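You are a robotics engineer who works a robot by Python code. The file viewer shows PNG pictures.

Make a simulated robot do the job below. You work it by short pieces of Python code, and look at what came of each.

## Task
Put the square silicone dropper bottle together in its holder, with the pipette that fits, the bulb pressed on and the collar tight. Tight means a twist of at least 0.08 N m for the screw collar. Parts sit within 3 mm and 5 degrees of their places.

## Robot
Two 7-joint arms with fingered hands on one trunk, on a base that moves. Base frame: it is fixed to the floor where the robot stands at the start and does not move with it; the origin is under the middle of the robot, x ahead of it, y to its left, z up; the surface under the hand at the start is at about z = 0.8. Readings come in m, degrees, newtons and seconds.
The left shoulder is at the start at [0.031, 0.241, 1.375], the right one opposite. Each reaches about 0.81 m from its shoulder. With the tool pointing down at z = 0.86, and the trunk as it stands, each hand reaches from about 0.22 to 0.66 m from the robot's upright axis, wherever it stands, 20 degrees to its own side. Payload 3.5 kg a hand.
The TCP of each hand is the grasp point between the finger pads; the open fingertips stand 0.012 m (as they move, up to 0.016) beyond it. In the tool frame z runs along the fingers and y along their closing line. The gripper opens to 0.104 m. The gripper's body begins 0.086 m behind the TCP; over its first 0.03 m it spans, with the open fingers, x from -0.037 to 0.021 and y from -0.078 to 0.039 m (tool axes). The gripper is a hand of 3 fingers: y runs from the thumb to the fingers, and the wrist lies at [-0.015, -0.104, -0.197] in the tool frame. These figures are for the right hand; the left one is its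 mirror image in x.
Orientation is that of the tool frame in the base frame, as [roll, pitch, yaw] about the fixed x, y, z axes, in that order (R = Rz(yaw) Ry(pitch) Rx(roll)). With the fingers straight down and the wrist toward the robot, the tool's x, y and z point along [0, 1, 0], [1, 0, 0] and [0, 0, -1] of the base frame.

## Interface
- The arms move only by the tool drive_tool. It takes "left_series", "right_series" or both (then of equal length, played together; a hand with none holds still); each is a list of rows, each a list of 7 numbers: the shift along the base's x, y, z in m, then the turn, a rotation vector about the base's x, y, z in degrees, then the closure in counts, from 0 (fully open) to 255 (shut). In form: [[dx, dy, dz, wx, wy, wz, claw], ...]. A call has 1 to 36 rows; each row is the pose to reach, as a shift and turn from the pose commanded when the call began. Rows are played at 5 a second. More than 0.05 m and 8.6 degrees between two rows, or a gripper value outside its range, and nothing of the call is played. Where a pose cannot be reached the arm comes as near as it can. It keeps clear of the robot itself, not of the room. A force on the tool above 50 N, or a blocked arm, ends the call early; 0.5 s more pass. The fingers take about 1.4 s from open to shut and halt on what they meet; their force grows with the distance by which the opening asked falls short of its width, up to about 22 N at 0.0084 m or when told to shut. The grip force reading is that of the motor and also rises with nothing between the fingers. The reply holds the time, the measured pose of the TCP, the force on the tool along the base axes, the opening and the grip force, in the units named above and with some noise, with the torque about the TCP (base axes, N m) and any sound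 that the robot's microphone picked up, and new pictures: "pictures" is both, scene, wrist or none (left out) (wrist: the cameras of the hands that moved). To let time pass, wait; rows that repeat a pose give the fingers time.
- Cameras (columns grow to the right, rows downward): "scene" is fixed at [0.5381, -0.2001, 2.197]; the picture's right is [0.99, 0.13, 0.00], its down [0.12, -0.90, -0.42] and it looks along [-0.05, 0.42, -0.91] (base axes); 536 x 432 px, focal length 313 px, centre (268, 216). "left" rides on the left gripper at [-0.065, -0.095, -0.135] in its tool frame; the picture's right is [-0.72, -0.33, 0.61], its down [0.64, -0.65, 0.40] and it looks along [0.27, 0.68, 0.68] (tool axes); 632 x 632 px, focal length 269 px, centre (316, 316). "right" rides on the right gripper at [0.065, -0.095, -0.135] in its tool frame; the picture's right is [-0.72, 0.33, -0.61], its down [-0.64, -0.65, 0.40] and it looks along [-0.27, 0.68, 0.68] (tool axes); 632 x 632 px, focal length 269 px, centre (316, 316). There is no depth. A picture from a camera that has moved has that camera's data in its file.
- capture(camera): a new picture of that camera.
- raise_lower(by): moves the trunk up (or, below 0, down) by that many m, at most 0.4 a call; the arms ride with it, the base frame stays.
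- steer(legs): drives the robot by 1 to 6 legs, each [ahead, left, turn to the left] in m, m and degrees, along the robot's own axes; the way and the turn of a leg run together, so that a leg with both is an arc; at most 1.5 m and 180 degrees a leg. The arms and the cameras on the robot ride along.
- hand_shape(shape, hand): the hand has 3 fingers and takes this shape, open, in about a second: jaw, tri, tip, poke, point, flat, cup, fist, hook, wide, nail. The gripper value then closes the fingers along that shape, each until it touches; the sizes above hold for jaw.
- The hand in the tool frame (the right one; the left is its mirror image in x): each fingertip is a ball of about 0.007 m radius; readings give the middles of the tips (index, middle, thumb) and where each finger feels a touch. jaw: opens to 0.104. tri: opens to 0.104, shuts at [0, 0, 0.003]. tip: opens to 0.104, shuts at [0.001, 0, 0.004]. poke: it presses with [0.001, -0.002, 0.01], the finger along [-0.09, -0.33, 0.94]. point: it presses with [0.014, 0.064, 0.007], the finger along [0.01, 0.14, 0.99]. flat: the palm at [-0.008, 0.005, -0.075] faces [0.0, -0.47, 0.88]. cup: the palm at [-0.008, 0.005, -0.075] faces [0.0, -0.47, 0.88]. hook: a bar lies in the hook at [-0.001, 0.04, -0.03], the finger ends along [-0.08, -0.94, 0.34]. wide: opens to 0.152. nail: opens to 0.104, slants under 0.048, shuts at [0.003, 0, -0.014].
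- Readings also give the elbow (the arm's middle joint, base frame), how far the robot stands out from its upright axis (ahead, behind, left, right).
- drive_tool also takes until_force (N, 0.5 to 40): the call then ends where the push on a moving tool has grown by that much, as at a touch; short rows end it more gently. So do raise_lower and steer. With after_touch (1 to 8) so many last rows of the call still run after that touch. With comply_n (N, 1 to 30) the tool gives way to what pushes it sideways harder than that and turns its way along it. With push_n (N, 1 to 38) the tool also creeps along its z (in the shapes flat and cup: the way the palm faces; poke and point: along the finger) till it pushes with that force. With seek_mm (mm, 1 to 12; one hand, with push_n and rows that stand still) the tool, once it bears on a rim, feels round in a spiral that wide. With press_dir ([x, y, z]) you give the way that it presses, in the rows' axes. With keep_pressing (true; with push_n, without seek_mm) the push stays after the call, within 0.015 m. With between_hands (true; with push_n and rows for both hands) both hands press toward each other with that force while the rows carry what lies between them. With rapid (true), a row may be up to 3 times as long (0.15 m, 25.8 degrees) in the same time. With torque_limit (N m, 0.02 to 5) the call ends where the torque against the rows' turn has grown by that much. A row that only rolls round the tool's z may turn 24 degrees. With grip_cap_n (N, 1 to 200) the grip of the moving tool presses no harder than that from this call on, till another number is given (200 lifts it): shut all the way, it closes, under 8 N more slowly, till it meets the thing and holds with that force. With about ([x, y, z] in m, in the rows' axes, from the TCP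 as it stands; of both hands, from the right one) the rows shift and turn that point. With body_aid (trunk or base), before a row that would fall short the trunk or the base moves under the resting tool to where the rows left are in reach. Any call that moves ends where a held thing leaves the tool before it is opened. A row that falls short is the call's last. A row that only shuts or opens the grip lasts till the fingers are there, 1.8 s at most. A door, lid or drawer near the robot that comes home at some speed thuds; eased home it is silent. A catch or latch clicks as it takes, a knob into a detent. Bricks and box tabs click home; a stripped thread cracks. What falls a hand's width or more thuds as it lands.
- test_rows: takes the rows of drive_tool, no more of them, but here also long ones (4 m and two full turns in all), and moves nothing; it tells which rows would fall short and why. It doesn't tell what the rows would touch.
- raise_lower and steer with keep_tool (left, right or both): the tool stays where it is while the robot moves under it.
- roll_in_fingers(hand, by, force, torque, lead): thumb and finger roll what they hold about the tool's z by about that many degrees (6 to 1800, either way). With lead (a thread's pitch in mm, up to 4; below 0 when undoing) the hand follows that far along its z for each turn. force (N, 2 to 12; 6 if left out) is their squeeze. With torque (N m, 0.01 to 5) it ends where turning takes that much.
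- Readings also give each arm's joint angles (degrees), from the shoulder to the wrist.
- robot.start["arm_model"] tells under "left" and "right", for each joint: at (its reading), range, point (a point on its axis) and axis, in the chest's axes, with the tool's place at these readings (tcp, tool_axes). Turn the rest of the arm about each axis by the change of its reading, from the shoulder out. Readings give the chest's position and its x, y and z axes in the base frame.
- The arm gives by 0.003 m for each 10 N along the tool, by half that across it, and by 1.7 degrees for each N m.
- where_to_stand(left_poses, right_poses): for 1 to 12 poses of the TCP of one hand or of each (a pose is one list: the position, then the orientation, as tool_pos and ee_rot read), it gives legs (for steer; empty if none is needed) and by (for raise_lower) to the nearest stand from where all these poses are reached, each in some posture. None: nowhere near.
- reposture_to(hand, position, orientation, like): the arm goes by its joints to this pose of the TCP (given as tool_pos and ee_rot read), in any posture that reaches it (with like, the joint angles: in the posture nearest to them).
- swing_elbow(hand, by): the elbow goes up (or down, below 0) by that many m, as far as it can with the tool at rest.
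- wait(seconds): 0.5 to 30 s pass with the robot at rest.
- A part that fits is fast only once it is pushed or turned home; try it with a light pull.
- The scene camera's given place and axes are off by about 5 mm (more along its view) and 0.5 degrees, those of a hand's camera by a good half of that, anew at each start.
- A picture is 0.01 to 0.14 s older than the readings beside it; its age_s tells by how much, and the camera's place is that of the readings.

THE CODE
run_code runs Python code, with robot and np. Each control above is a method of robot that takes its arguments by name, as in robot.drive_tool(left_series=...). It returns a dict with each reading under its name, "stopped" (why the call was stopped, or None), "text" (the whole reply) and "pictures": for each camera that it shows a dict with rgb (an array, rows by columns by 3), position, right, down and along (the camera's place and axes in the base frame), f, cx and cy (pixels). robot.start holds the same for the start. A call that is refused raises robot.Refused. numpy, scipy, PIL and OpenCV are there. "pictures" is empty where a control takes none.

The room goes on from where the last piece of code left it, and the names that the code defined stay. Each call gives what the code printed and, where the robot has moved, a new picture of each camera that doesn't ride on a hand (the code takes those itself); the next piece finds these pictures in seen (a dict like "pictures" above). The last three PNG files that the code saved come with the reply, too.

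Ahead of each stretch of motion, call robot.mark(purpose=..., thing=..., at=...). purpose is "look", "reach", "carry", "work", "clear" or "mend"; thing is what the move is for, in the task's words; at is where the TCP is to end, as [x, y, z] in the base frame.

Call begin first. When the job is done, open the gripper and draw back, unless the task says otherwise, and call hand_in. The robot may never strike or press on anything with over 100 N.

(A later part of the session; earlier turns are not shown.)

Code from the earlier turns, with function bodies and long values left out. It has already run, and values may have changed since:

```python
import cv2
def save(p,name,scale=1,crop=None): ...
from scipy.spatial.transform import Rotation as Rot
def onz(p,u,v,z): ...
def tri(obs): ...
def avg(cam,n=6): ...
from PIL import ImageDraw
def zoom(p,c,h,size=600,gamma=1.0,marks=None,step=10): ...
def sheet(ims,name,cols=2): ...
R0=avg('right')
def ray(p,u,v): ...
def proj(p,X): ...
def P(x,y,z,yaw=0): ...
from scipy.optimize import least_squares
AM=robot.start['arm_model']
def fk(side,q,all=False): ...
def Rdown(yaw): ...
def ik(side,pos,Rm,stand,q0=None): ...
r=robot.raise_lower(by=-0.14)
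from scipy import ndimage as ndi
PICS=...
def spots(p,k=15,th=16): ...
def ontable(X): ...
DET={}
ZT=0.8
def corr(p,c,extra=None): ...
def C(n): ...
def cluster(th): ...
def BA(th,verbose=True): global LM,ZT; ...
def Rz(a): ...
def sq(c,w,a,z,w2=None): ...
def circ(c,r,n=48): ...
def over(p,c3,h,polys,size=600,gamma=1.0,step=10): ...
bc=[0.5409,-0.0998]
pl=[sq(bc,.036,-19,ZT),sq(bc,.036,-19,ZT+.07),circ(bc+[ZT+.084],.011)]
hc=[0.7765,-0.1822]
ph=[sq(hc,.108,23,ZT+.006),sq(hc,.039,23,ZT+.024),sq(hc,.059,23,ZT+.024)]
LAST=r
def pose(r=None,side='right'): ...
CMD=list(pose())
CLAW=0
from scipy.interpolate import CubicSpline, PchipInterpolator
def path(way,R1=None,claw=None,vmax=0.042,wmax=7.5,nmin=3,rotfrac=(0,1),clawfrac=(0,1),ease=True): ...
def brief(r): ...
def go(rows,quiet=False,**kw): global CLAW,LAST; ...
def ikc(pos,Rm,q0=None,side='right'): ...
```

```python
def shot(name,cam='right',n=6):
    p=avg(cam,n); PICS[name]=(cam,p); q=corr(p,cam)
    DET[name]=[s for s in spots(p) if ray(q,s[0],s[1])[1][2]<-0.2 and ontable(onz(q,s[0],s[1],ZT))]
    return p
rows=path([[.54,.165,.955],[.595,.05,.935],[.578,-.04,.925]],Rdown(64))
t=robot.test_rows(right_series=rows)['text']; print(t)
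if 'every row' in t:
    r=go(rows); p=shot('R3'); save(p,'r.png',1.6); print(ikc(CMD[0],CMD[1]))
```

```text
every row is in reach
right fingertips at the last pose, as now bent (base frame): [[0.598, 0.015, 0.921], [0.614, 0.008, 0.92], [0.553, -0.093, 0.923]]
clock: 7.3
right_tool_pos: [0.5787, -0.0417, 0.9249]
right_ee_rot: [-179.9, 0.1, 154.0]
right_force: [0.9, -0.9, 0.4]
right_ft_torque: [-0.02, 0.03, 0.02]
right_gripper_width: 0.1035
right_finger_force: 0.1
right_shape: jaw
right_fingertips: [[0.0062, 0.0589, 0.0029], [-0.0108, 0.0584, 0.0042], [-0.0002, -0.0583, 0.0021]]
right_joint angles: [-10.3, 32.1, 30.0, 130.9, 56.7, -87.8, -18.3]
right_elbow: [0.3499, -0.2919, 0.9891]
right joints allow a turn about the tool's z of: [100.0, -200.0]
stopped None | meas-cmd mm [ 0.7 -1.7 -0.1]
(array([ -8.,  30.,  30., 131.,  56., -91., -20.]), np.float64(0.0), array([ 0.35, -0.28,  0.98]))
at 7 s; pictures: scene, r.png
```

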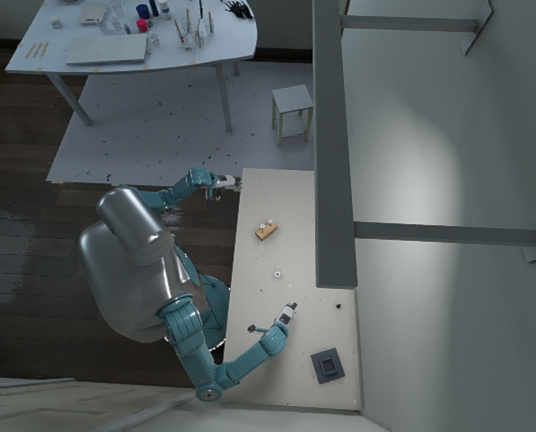

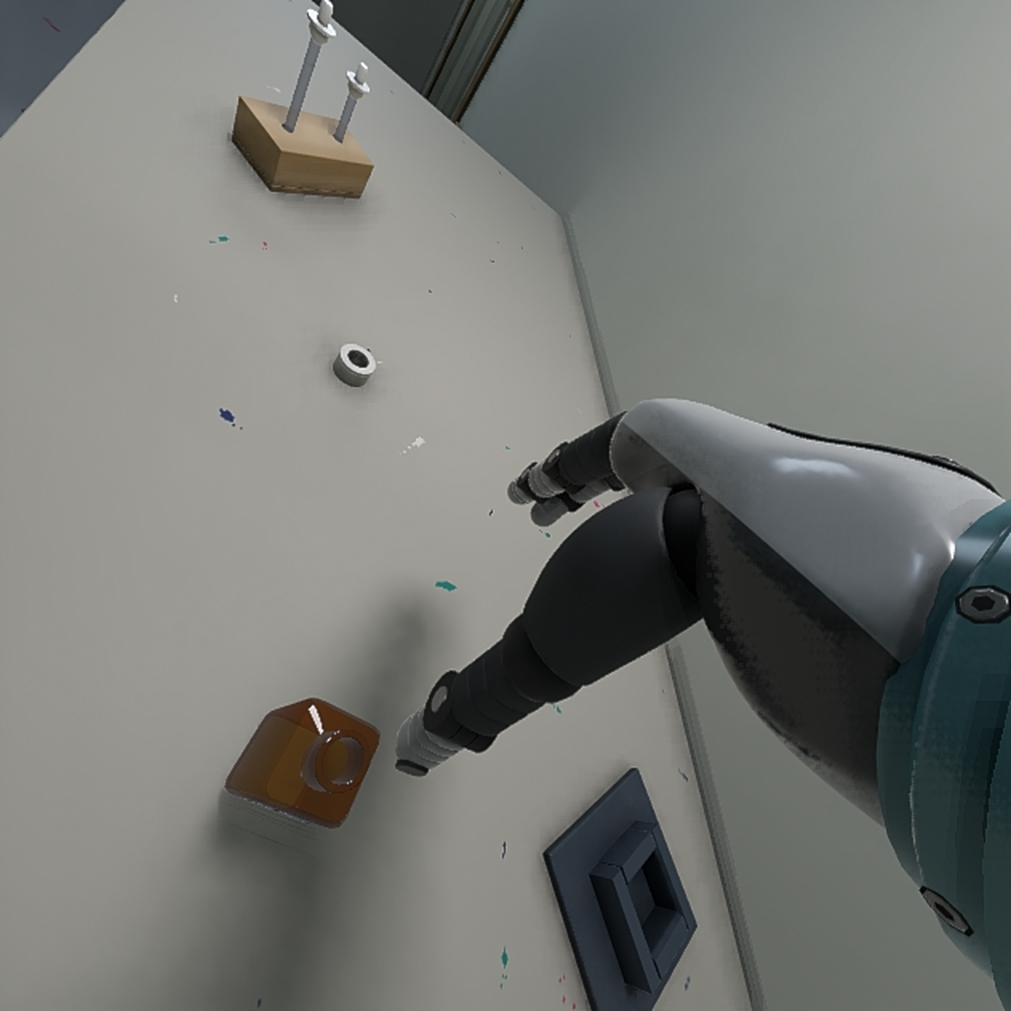

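```python
BA(0.003,False);BA(0.002)
S3=avg('scene',6)
q=C('R0')
print('skirting foot',onz(q,175.5,493,0),onz(q,145,553,0),'frame foot',onz(q,145,554,0),onz(q,135,574,0))
print('table right edge',onz(q,300,522,ZT),onz(C('S0'),220,402,ZT),onz(C('S0'),361,410,ZT))
sheet([zoom(S3,(210,385),45,900,gamma=.7),zoom(R0,(230,550),110,900,gamma=.6,step=20)],'a.png')
for yaw in (71,65):
  for z in (.9,.855): print(yaw,z,ikc([.541,-.1,z],Rdown(yaw),q0=LAST['right_joint angles']))
```

```text
scene [ 0.04  0.37 -6.81] [ 0.11  0.02 -0.03] sd [5.21 4.34 2.14] [0.16 0.2  0.12]
left [-0.37 -3.55  2.73] [ 0.12 -0.03 -0.06] sd [1.12 0.83 1.15] [0.06 0.07 0.06]
right [0.17 2.79 0.49] [ 0.22  0.02 -0.06] sd [1.05 0.79 1.14] [0.05 0.05 0.05]
ZT 0.8012975362847554 0.0016269541286131368 44
S0 17 0.06 [-0.   -0.   -0.01] [ 0.    -0.    -0.001]
S2 15 0.06 [ 0.    0.   -0.01] [0.    0.001 0.001]
L0 31 0.05 [0.01 0.03 0.01] [ 0.     0.008 -0.008]
L1 17 0.08 [ 0.2  -0.02  0.08] [0.012 0.022 0.038]
L2 14 0.08 [-0.22 -0.06 -0.04] [-0.01  -0.03  -0.031]
R0 22 0.06 [ 0.09 -0.09 -0.14] [-0.005  0.011  0.021]
R1 31 0.06 [ 0.5   0.12 -0.12] [ 0.006  0.033 -0.049]
R2 24 0.05 [-0.41  0.13  0.06] [-0.    -0.027  0.028]
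R3 24 0.08 [-0.18 -0.12  0.2 ] [ 0.003 -0.017 -0.002]
skirting foot [ 0.3851 -0.3665  0.    ] [ 0.2156 -0.3857  0.    ] frame foot [ 0.2136 -0.3875  0.    ] [ 0.1655 -0.3933  0.    ]
table right edge [ 0.3724 -0.369   0.8013] [ 0.3756 -0.3659  0.8013] [ 0.9159 -0.3216  0.8013]
71 0.9 (array([-29.,  32.,  41., 131.,  69., -79., -33.]), np.float64(0.0), array([ 0.29, -0.35,  1.02]))
71 0.855 (array([-28.,  27.,  36., 126.,  64., -76., -40.]), np.float64(0.0), array([ 0.27, -0.33,  1.  ]))
65 0.9 (array([-30.,  30.,  41., 134.,  65., -78., -27.]), np.float64(0.0), array([ 0.28, -0.34,  1.02]))
65 0.855 (array([-28.,  25.,  36., 128.,  60., -75., -35.]), np.float64(0.0), array([ 0.26, -0.32,  1.  ]))
at 7 s; pictures: a.png
```

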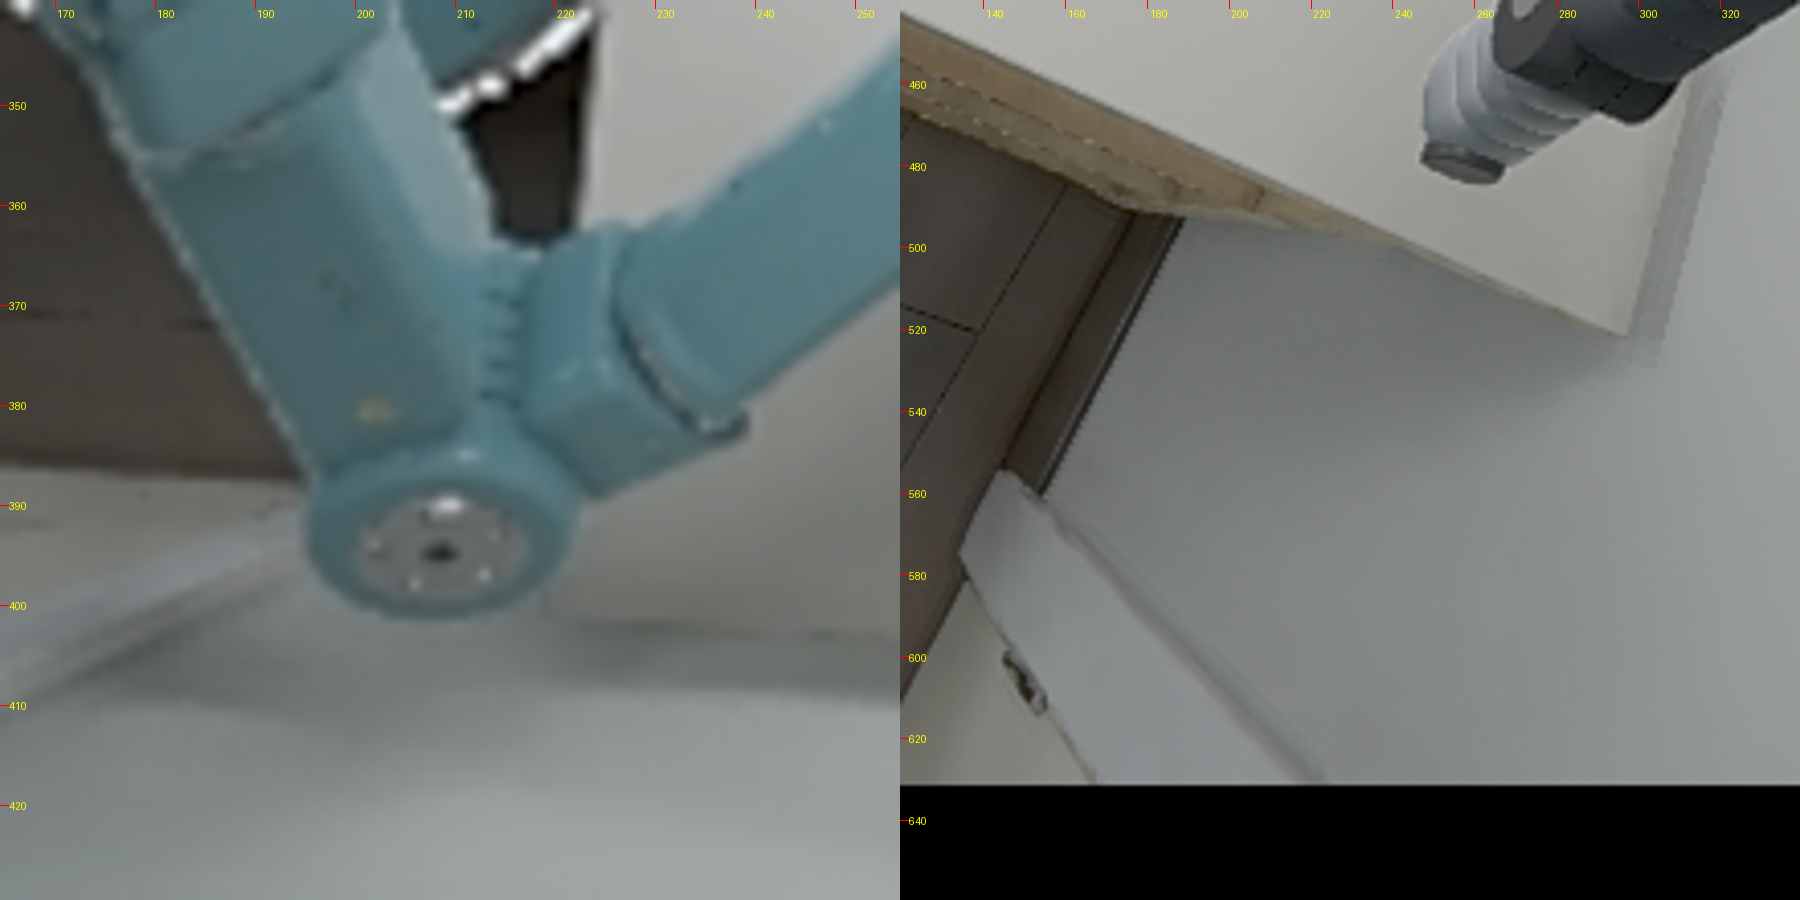

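```python
def samp(img,uv): return ndi.map_coordinates(img,[uv[...,1],uv[...,0]],order=1,mode='nearest')
from scipy.spatial import ConvexHull
def rsq(c,w,a,z,r,n=5):
    pts=[]
    for k,(sx,sy) in enumerate([(1,1),(-1,1),(-1,-1),(1,-1)]):
        for t in np.linspace(0,90,n):
            an=np.radians(90*k+t); pts.append([sx*(w/2-r)+r*np.cos(an),sy*(w/2-r)+r*np.sin(an),0])
    return np.array(pts)@Rz(a).T+[c[0],c[1],z]
def contour(mask_f,lvl,box):
    x0,y0,x1,y1=box; a=mask_f[y0:y1,x0:x1]; up=cv2.resize(a,None,fx=6,fy=6,interpolation=cv2.INTER_CUBIC)
    cs,_=cv2.findContours((up>lvl).astype(np.uint8),cv2.RETR_EXTERNAL,cv2.CHAIN_APPROX_NONE)
    c=max(cs,key=len)[:,0,:].astype(float); c=(c+.5)/6-.5+[x0,y0]
    ok=(c[:,0]>x0+1)&(c[:,0]<x1-2)&(c[:,1]>y0+1)&(c[:,1]<y1-2)
    return c[ok][::4]
def sdist(pts,uv):
    h=ConvexHull(uv); return (pts@h.equations[:,:2].T+h.equations[:,2]).max(1)
def bottle_contour(q,c3,h):
    a=q['rgb'].astype(np.float32); c=proj(q,c3).astype(int)
    box=(max(c[0]-h,0),max(c[1]-h,0),min(c[0]+h,632),min(c[1]+h,632))
    return contour(-a[...,2],-62,box)
bcs={n:bottle_contour(C(n),bc+[.84],h) for n,h in [('R0',28),('L0',50),('R1',45),('R3',54)]}
def fb(x):
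    out=[]
    for n,pts in bcs.items():
        q=C(n); body=np.r_[rsq(x[:2],x[3],x[2],ZT,x[7]),rsq(x[:2],x[3],x[2],ZT+x[4],x[7])]
        neck=np.r_[circ([x[0],x[1],ZT+x[5]],x[6]),circ([x[0],x[1],ZT+x[4]],x[6])]
        out.append(np.minimum(sdist(pts,proj(q,body)),sdist(pts,proj(q,neck))))
    return np.concatenate(out)
s=least_squares(fb,[.5409,-.0998,-19,.034,.068,.084,.01,.002],x_scale=[.001,.001,1,.001,.001,.001,.001,.001],loss='soft_l1',f_scale=.3); BX=s.x; print(BX,np.median(abs(s.fun)))
bc=list(BX[:2]); pl=[rsq(bc,BX[3],BX[2],ZT,BX[7]),rsq(bc,BX[3],BX[2],ZT+BX[4],BX[7]),circ(bc+[ZT+BX[5]],BX[6])]
ph=[sq(hc,.108,23,ZT+.005),sq(hc,.036,23,ZT+.023),sq(hc,.059,23,ZT+.023)]
sheet([over(C('R3'),bc+[.845],55,pl,900,gamma=.7),over(C('R3'),hc+[.815],72,ph,900,gamma=.55)],'a.png')
sheet([zoom(C('R3'),(200,55),55,900),zoom(C('R3'),(222,228),20,900)],'b.png')
rows=path([[.572,-.045,.912],[.556,-.066,.885],[.5405,-.1005,.855]],Rdown(-19),rotfrac=(0,.62)); print(len(rows),robot.test_rows(right_series=rows)['text'])
```

```text
[  0.543   -0.1008 -21.4585   0.0346   0.0647   0.0842   0.0092   0.0037] 0.25704807874166136
24 every row is in reach
right fingertips at the last pose, as now bent (base frame): [[0.598, -0.113, 0.851], [0.593, -0.13, 0.85], [0.485, -0.081, 0.853]]
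at 7 s; pictures: scene, a.png, b.png
```

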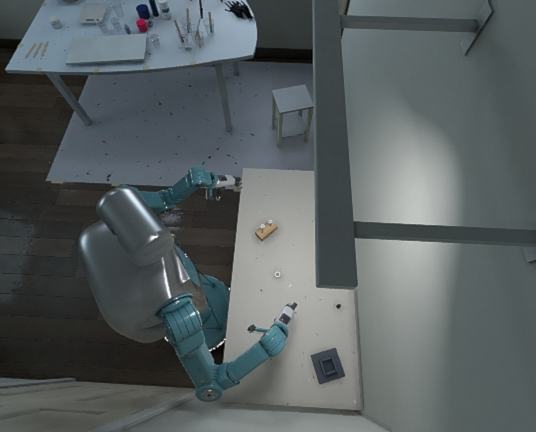

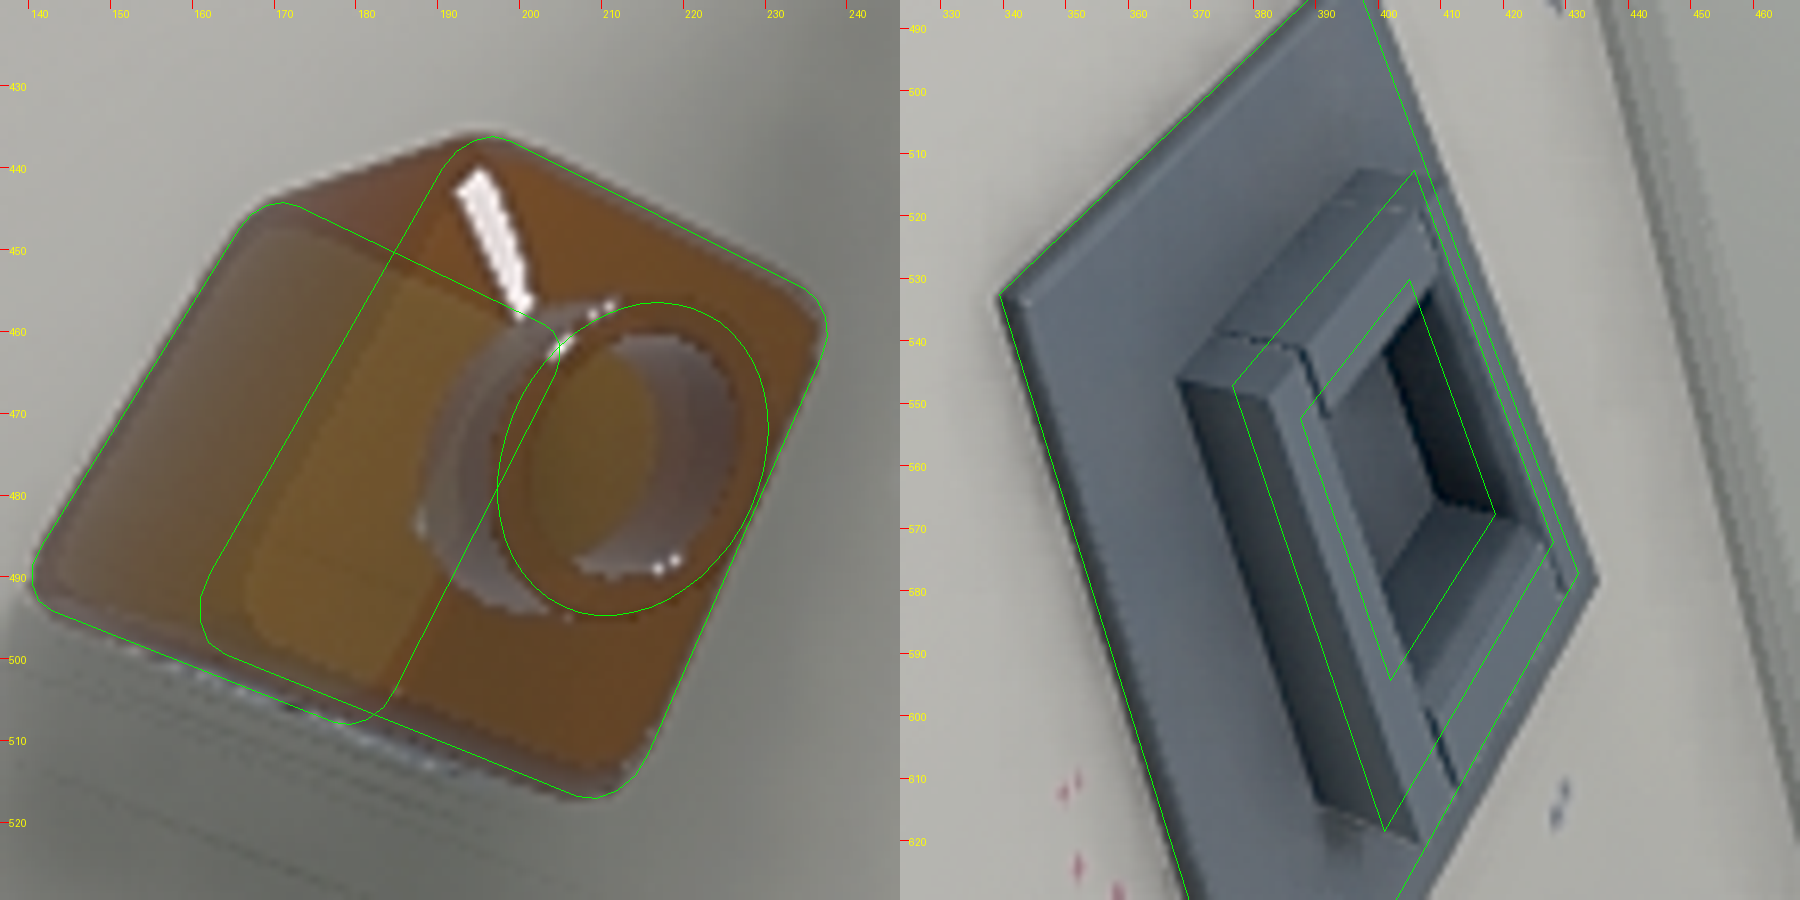

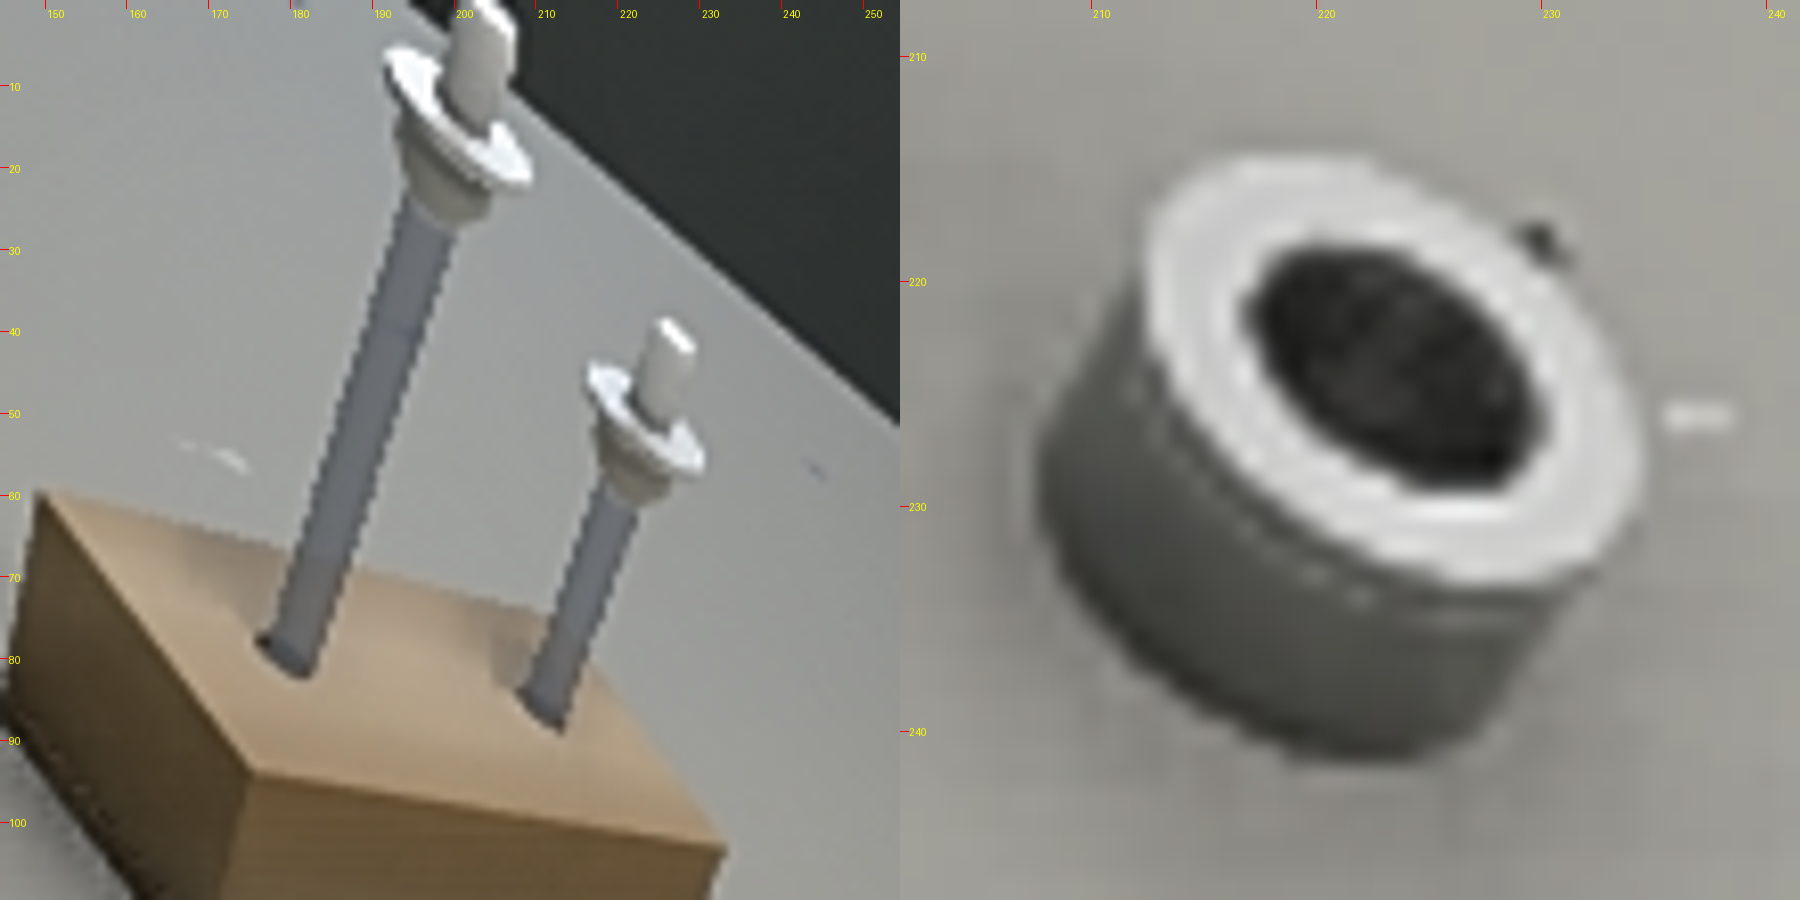

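```python
robot.mark(purpose='reach',thing='square silicone dropper bottle',at=[0.5435,-0.099,0.853])
rows=path([[.573,-.045,.914],[.558,-.066,.887],[.5435,-.099,.853]],Rdown(-21),rotfrac=(0,.62),vmax=.045,wmax=8.4,ease=False)
def tipclear(rows,c,rad,ztop):
    out=[]
    for w in rows:
        Rm=Rot.from_rotvec(w[3:6],degrees=True).as_matrix()@CMD[1]; T=CMD[0]+w[:3]
        tp=np.array(LAST['right_fingertips'])@Rm.T+T
        dh=np.linalg.norm(tp[:,:2]-c,axis=1)-rad; dz=tp[:,2]-ztop
        out.append(np.hypot(np.clip(dh,0,None),np.clip(dz,0,None)).min()-.008)
    return np.round(out,3)
cl=tipclear(rows,bc,.025,ZT+.085); t=robot.test_rows(right_series=rows)['text']; print(len(rows),cl,t)
if 'every row' in t and cl.min()>.012:
    r=go(rows); p=shot('R4'); save(p,'r.png',1.6)
```

```text
17 [0.024 0.019 0.014 0.011 0.011 0.014 0.019 0.023 0.027 0.031 0.028 0.027
 0.026 0.025 0.025 0.025 0.026] every row is in reach
right fingertips at the last pose, as now bent (base frame): [[0.6, -0.114, 0.849], [0.595, -0.13, 0.848], [0.489, -0.078, 0.851]]
at 7 s; pictures: scene
```

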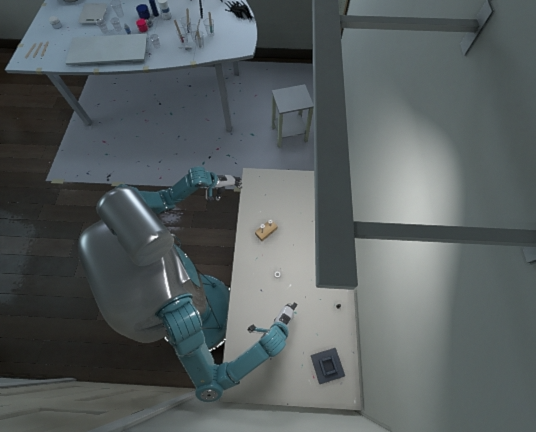

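```python
rows=path([[.574,-.044,.918],[.559,-.064,.889],[.5435,-.099,.853]],Rdown(-21),rotfrac=(0,.62),vmax=.045,wmax=8.4,ease=False)
cl=tipclear(rows,bc,.025,ZT+.085); t=robot.test_rows(right_series=rows)['text']; print(len(rows),cl,t)
if 'every row' in t and cl.min()>.01:
    r=go(rows); p=shot('R4'); save(p,'r.png',1.6)
```

```text
17 [0.024 0.019 0.015 0.011 0.011 0.014 0.019 0.023 0.028 0.031 0.028 0.027
 0.026 0.025 0.025 0.025 0.026] every row is in reach
right fingertips at the last pose, as now bent (base frame): [[0.6, -0.114, 0.849], [0.595, -0.13, 0.848], [0.489, -0.078, 0.851]]
clock: 11.1
right_tool_pos: [0.5439, -0.0997, 0.8518]
right_ee_rot: [180.0, -0.1, 69.2]
right_force: [1.2, -0.5, 1.1]
right_ft_torque: [0.01, 0.02, 0.0]
right_gripper_width: 0.1035
right_finger_force: 0.0
right_shape: jaw
right_fingertips: [[0.0062, 0.0589, 0.0029], [-0.0108, 0.0584, 0.0042], [-0.0002, -0.0583, 0.0021]]
right_joint angles: [-19.6, 11.6, 11.5, 139.8, -15.5, -95.2, 54.0]
right_elbow: [0.2372, -0.25, 0.9524]
right joints allow a turn about the tool's z of: [40.0, -360.0]
stopped None | meas-cmd mm [ 0.4 -0.7 -1.2]
at 11 s; pictures: scene, r.png
```

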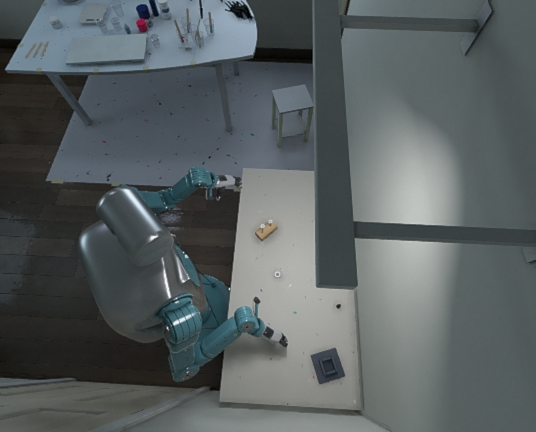

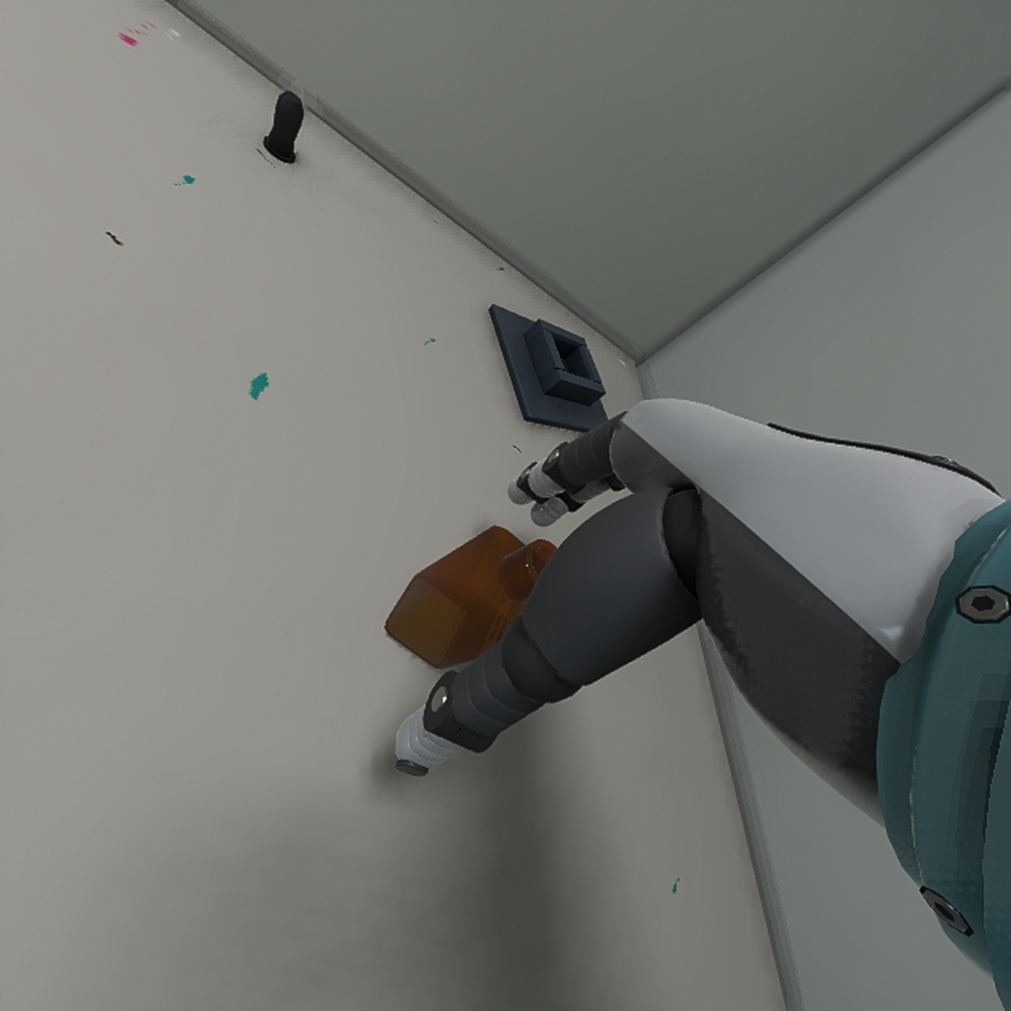

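```python
def spots(p,k=15,th=16,big=22):
    a=p['rgb']; bg=cv2.medianBlur(a,k).astype(float); d=a.astype(float)-bg
    m=np.linalg.norm(d,axis=2)
    lab,n=ndi.label(m>th,np.ones((3,3))); out=[]
    g=bg.mean(2); sat=bg.max(2)-bg.min(2)
    for i,sl in enumerate(ndi.find_objects(lab)):
        h=sl[0].stop-sl[0].start;w=sl[1].stop-sl[1].start
        if h>big or w>big: continue
        y0,y1,x0,x1=sl[0].start-4,sl[0].stop+4,sl[1].start-4,sl[1].stop+4
        if y0<0 or x0<0 or y1>a.shape[0] or x1>a.shape[1]: continue
        gg=g[y0:y1,x0:x1]
        if gg.min()<80 or gg.max()-gg.min()>16 or sat[y0:y1,x0:x1].max()>18: continue
        mk=ndi.binary_dilation(lab[y0:y1,x0:x1]==i+1,np.ones((3,3)))
        dd=d[y0:y1,x0:x1]; mm=m[y0:y1,x0:x1]*mk
        if mm.max()<th*1.6: continue
        pk=np.unravel_index(mm.argmax(),mm.shape); dirn=dd[pk]/np.linalg.norm(dd[pk])
        wv=np.clip(dd@dirn-0.15*mm.max(),0,None)*mk
        cy,cx=ndi.center_of_mass(wv)
        out.append((x0+cx,y0+cy,mm.max(),int(mk.sum())))
    return out
def detect(name):
    q=C(name); a=spots(q,15); b=[s for s in spots(q,31,big=34) if s[3]>60]
    a=[s for s in a if all(np.hypot(s[0]-t[0],s[1]-t[1])>8 for t in b)]+b
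    DET[name]=[s for s in a if ray(q,s[0],s[1])[1][2]<-0.2 and ontable(onz(q,s[0],s[1],ZT))]
def shot(name,cam='right',n=6):
    p=avg(cam,n); PICS[name]=(cam,p); detect(name); return p
for n in PICS:
    if n[0]!='S': detect(n)
BA(0.004,False);BA(0.002)
def bottle_contour(q,c3,h):
    a=q['rgb'].astype(np.float32); c=proj(q,c3).astype(int)
    box=(max(c[0]-h,0),max(c[1]-h,0),min(c[0]+h,632),min(c[1]+h,632))
    return contour(-a.mean(2),-92,box)
bcs={n:bottle_contour(C(n),bc+[.84],h) for n,h in [('R0',28),('L0',50),('R1',45),('R3',54),('R4',70)]}
for n,pts in bcs.items():
    q=C(n); body=np.r_[rsq(bc,BX[3],BX[2],ZT,BX[7]),rsq(bc,BX[3],BX[2],ZT+BX[4],BX[7])]; neck=np.r_[circ(bc+[ZT+BX[5]],BX[6]),circ(bc+[ZT+BX[4]],BX[6])]
    dd=np.minimum(sdist(pts,proj(q,body)),sdist(pts,proj(q,neck))); bcs[n]=pts[abs(dd)<3]
s=least_squares(fb,BX,x_scale=[.001,.001,1,.001,.001,.001,.001,.001],loss='cauchy',f_scale=.3); BX=s.x; print(BX,np.median(abs(s.fun)))
bc=list(BX[:2]); pl=[rsq(bc,BX[3],BX[2],ZT,BX[7]),rsq(bc,BX[3],BX[2],ZT+BX[4],BX[7]),circ(bc+[ZT+BX[5]],BX[6])]
sheet([over(C('R4'),bc+[.845],62,pl,900,gamma=.7),over(C('R3'),bc+[.845],55,pl,900,gamma=.7)],'a.png')
sheet([zoom(C('R4'),(344,230),46,900,gamma=.5),zoom(C('R4'),(178,79),28,900,gamma=.5)],'b.png')
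```

```text
scene [ 0.16  0.41 -5.1 ] [ 0.15  0.   -0.04] sd [5.21 4.34 2.05] [0.16 0.2  0.12]
left [-1.38 -3.21  3.19] [ 0.08  0.   -0.06] sd [1.09 0.81 1.14] [0.06 0.06 0.06]
right [-0.    1.54  0.88] [ 0.22 -0.04 -0.07] sd [1.01 0.71 1.1 ] [0.04 0.04 0.05]
ZT 0.8014576515210071 0.0016162166779985884 47
S0 17 0.05 [ 0.   -0.   -0.01] [ 0.    -0.    -0.001]
S2 15 0.05 [ 0.  0. -0.] [0.    0.    0.001]
L0 32 0.06 [ 0.08  0.2  -0.03] [-0.021  0.014 -0.009]
L1 17 0.09 [ 0.15 -0.11  0.11] [0.023 0.019 0.039]
L2 14 0.08 [-0.25 -0.14 -0.03] [-0.    -0.033 -0.031]
R0 23 0.06 [-0.16  0.13 -0.33] [-0.025 -0.02   0.006]
R1 32 0.08 [ 0.4   0.19 -0.08] [-0.006  0.03  -0.043]
R2 26 0.05 [-0.48  0.29 -0.12] [-0.008 -0.031  0.033]
R3 23 0.07 [-0.09 -0.17  0.4 ] [0.014 0.001 0.005]
R4 8 0.06 [ 0.32 -0.42  0.15] [ 0.028  0.02  -0.003]
[  0.5424  -0.0992 -21.0205   0.0346   0.0658   0.0845   0.0096   0.0035] 0.18259321097474412
at 11 s; pictures: a.png, b.png
```

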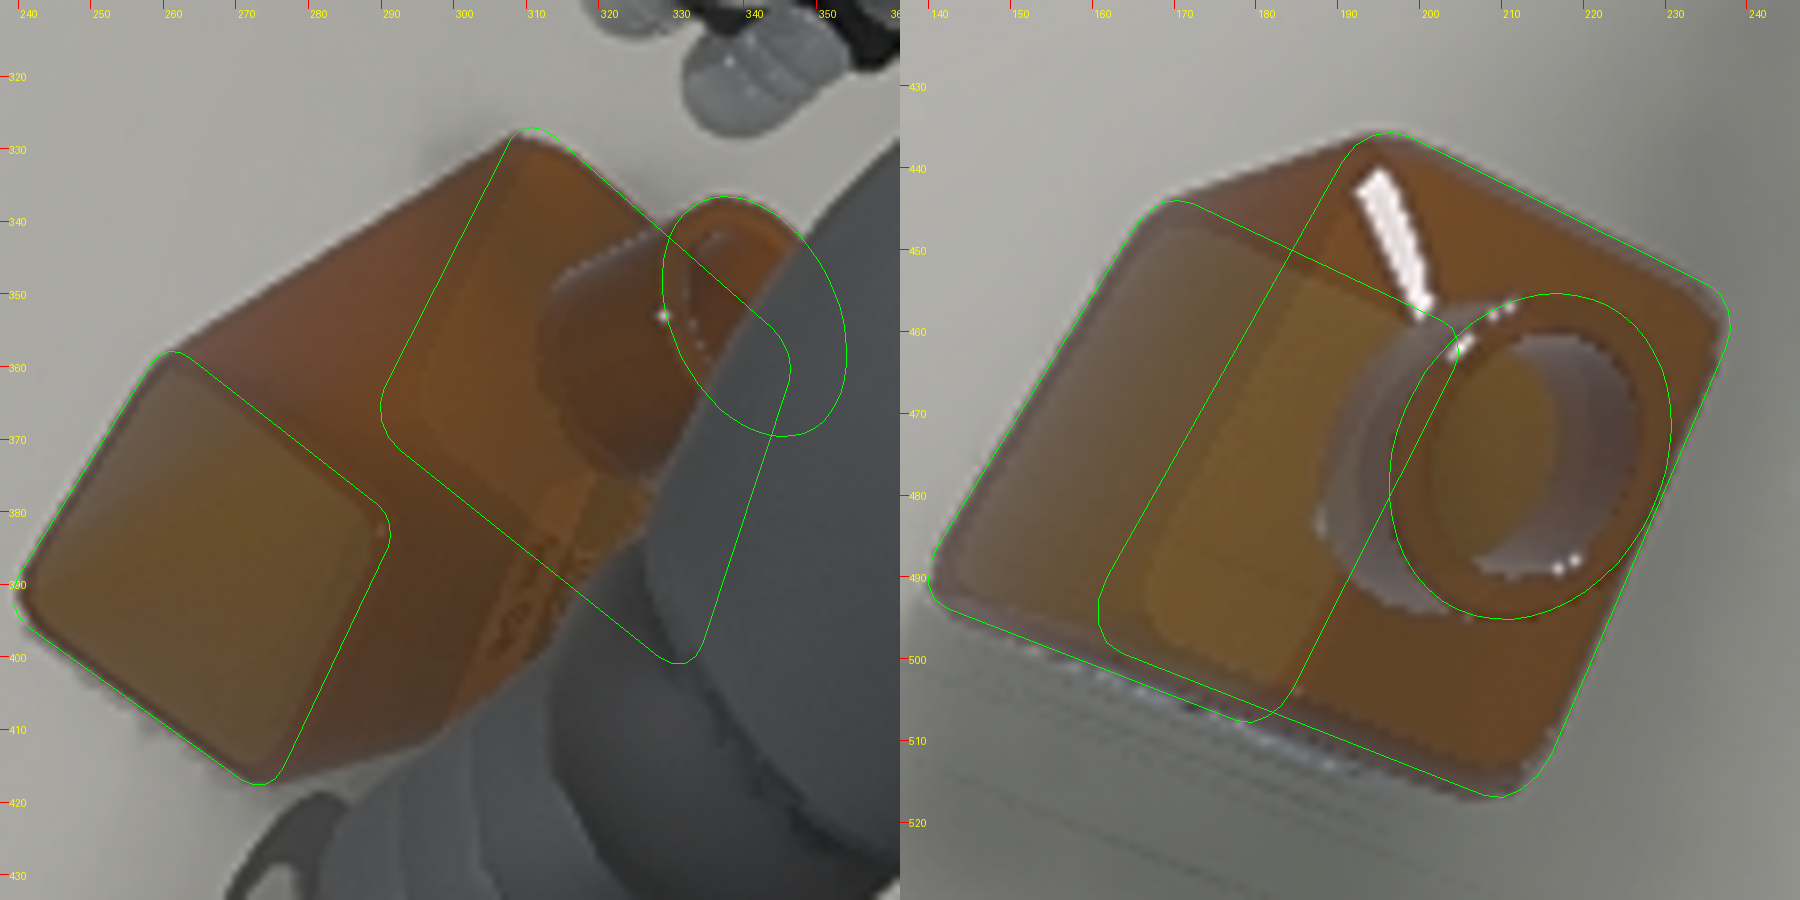

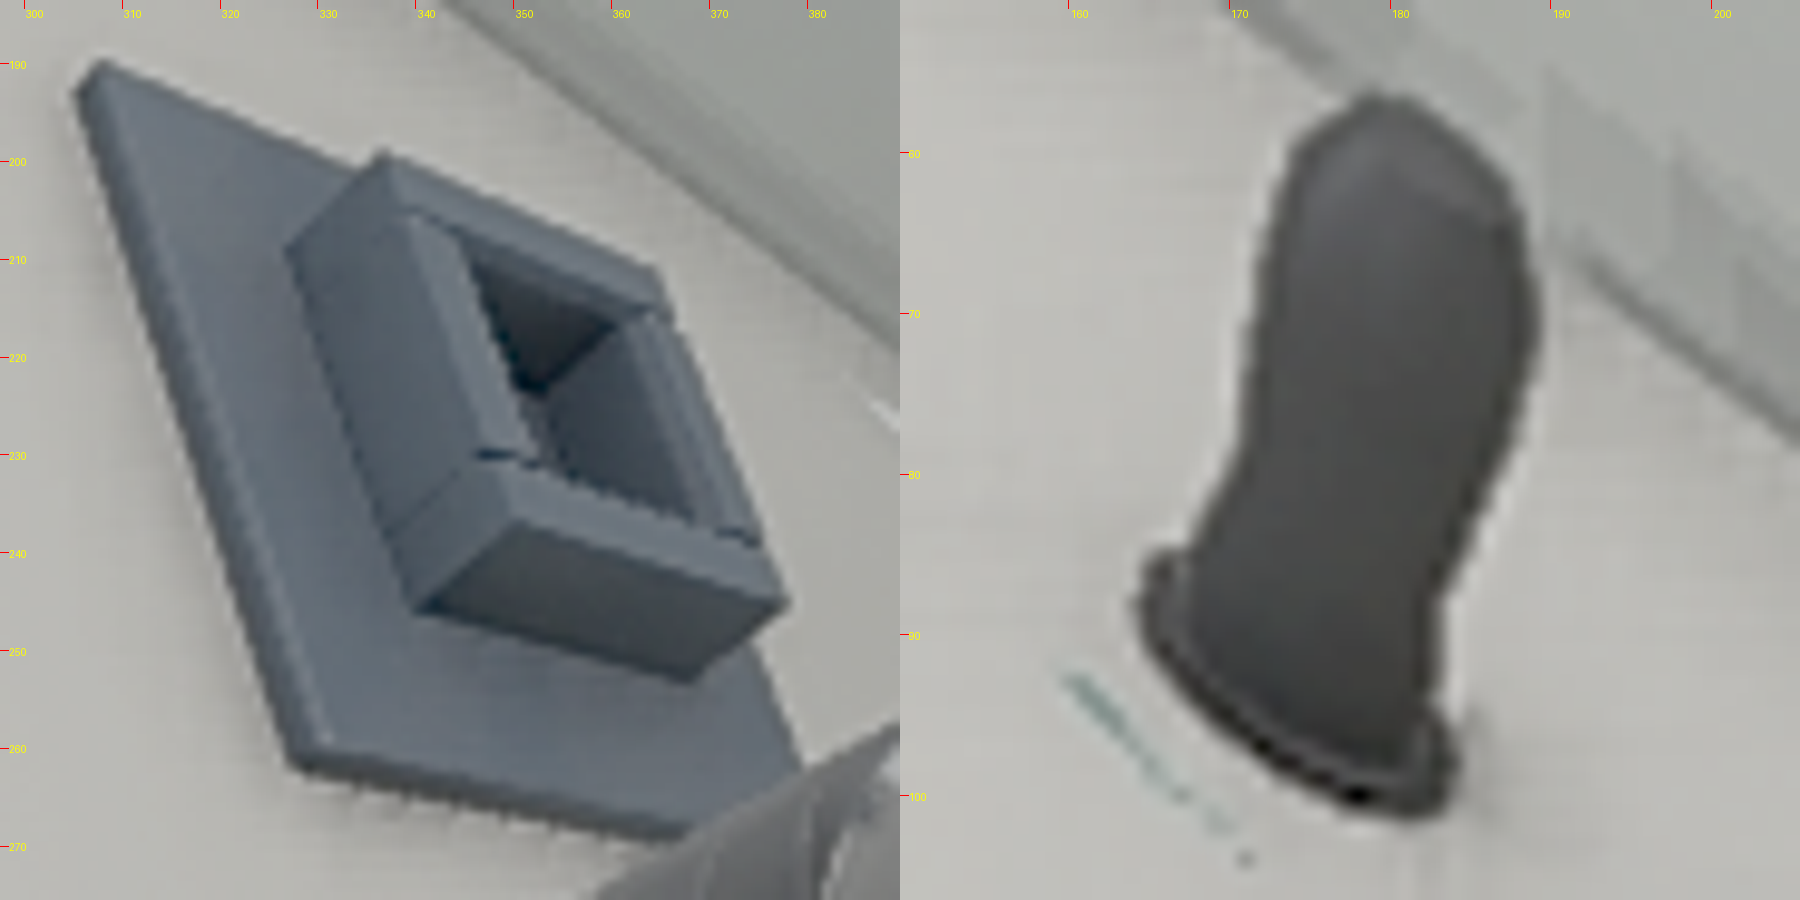

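```python
d=[-0.0008,0.0018,0.0005]
r=go([d+[0,0,0,60],d+[0,0,0,120],d+[0,0,0,255]],grip_cap_n=14)
p=shot('R5'); 
sheet([over(C('R5'),bc+[.845],75,pl,900,gamma=.7)],'a.png',1)
```

```text
clock: 13.8
right_tool_pos: [0.5426, -0.0971, 0.853]
right_ee_rot: [180.0, 0.0, 69.2]
right_force: [0.0, -0.7, -0.4]
right_mean force: [0.17, -0.26, 0.13]
right_ft_torque: [-0.01, -0.02, -0.01]
right_gripper_width: 0.0318
right_finger_force: 14.0
right_shape: jaw
right_fingertips: [[0.0053, 0.0217, 0.004], [-0.0113, 0.0231, 0.0041], [0.0003, -0.0237, 0.003]]
right_touch: [[0.0057, 0.0171, 0.0045], [-0.0105, 0.0167, 0.0036], [0.0007, -0.0189, 0.0026]]
right_joint angles: [-19.3, 11.6, 11.2, 140.0, -15.8, -95.7, 53.9]
right_elbow: [0.2395, -0.2454, 0.9577]
right joints allow a turn about the tool's z of: [40.0, -360.0]
stopped None | meas-cmd mm [-0.1  0.1 -0.5]
at 14 s; pictures: scene, a.png
```

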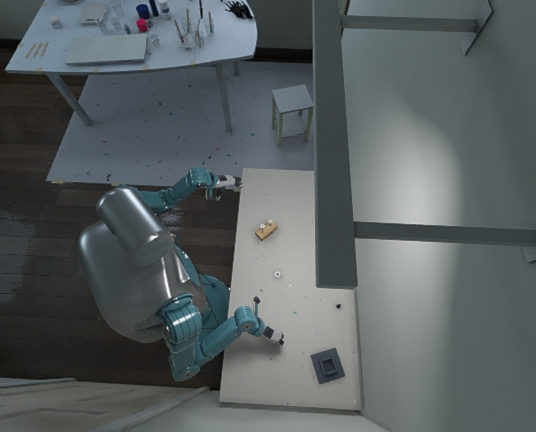

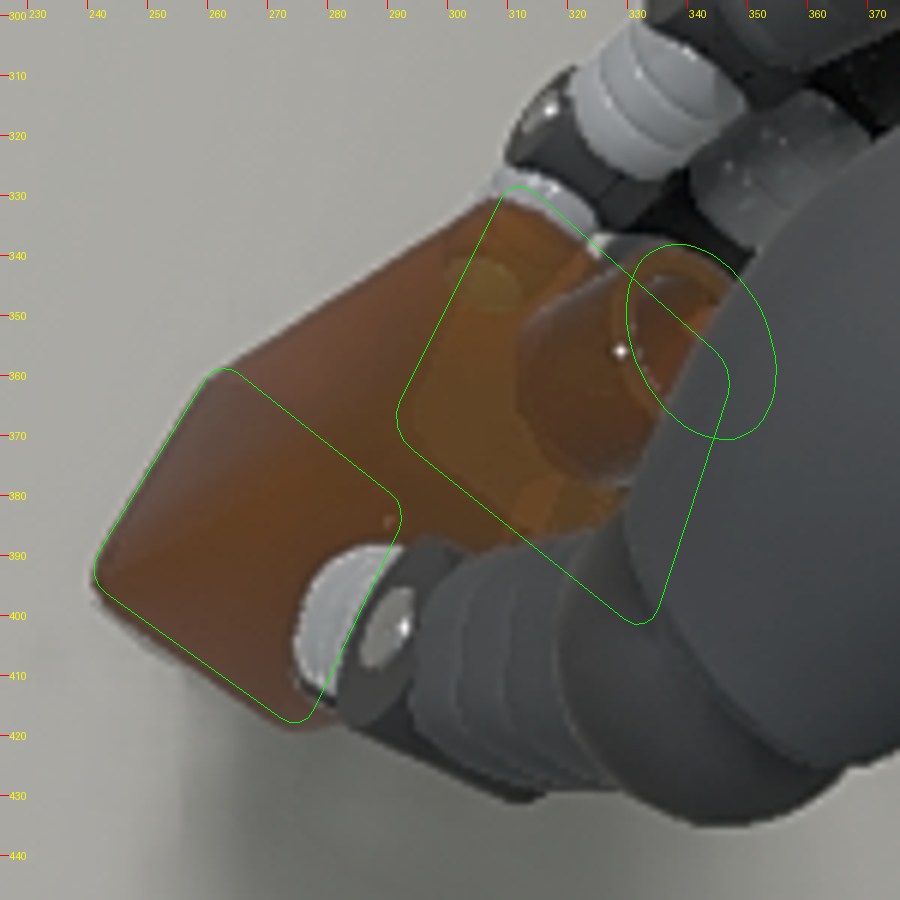

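```python
HO={'R4':{'rt':[(337,199.2),(364.8,211.3),(378,245),(350,236.5)],'rb':[(327,209),(340,245.7),(368,253.3)],'pt':[(308,189.7),(330.5,259.3)],'pb':[(305.2,192.8),(327.3,262)]},
    'R3':{'rt':[(382.5,549.3),(406.5,620.3)],'rb':[(367.7,546),(390.5,614),(397.3,512.3)],'pt':[(343.3,533.7),(435.3,578.3)],'pb':[(338.5,533)]},
    'L0':{'rt':[(486.5,149),(522.5,144.7),(539.5,117.5)],'pt':[(532.3,165.6),(469,168.6),(497,123.5),(565,112.5)]}}
def hmodel(x): return {'rt':sq(x,x[3],x[2],ZT+x[4]),'rb':sq(x,x[3],x[2],ZT+x[6]),'pt':sq(x,x[5],x[2],ZT+x[6]),'pb':sq(x,x[5],x[2],ZT)}
def fh(x):
    m=hmodel(x); out=[]
    for n,o in HO.items():
        q=C(n)
        for k,pts in o.items():
            uv=proj(q,m[k])
            for p_ in pts:
                dd=uv-p_; out.append(dd[np.linalg.norm(dd,axis=1).argmin()])
    return np.ravel(out)
s=least_squares(fh,[.778,-.182,23,.059,.025,.108,.005],x_scale=[.001,.001,1,.001,.001,.001,.001],loss='soft_l1',f_scale=.4); HX=s.x; print(HX,np.median(abs(s.fun)),abs(s.fun).max())
hc=list(HX[:2]); ph=list(hmodel(HX).values())+[sq(hc,.036,HX[2],ZT+HX[4]-.003),sq(hc,.042,HX[2],ZT+HX[4])]
sheet([over(C('R4'),hc+[.815],46,ph,900,gamma=.55),over(C('R3'),hc+[.815],72,ph,900,gamma=.55)],'a.png')
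Tg,Rg=CMD[0].copy(),CMD[1].copy()
rows=path([[.546,-.098,.875],[.60,-.115,.897],[.72,-.16,.90],[hc[0],hc[1]+.002,.892]],Rdown(HX[2]),rotfrac=(0.12,.95))
print(len(rows),robot.test_rows(right_series=rows)['text'])
for p_,y in (([.60,-.115,.897],-10),([.66,-.14,.9],3),([.72,-.16,.9],14),([.778,-.18,.89],23),([.778,-.18,.858],23)): print(ikc(p_,Rdown(y),q0=LAST['right_joint angles']))
```

```text
[ 0.779  -0.1818 23.0619  0.0585  0.0269  0.1075  0.0073] 0.30191657453478626 1.3132540748885333
10 every row is in reach
right fingertips at the last pose, as now bent (base frame): [[0.797, -0.166, 0.888], [0.805, -0.181, 0.888], [0.757, -0.189, 0.889]]
(array([-16.,  26.,  22., 138.,   6., -96.,  47.]), np.float64(0.0), array([ 0.31, -0.28,  0.98]))
(array([-14.,  33.,  31., 126.,  23., -84.,  31.]), np.float64(0.0), array([ 0.34, -0.3 ,  0.99]))
(array([ -8.,  38.,  35., 110.,  35., -77.,  12.]), np.float64(0.0), array([ 0.38, -0.3 ,  1.01]))
(array([  4.,  41.,  34.,  90.,  43., -73.,  -9.]), np.float64(0.0), array([ 0.42, -0.28,  1.02]))
(array([  4.,  38.,  33.,  86.,  42., -69., -12.]), np.float64(0.0), array([ 0.41, -0.27,  1.01]))
at 14 s; pictures: scene, a.png
```

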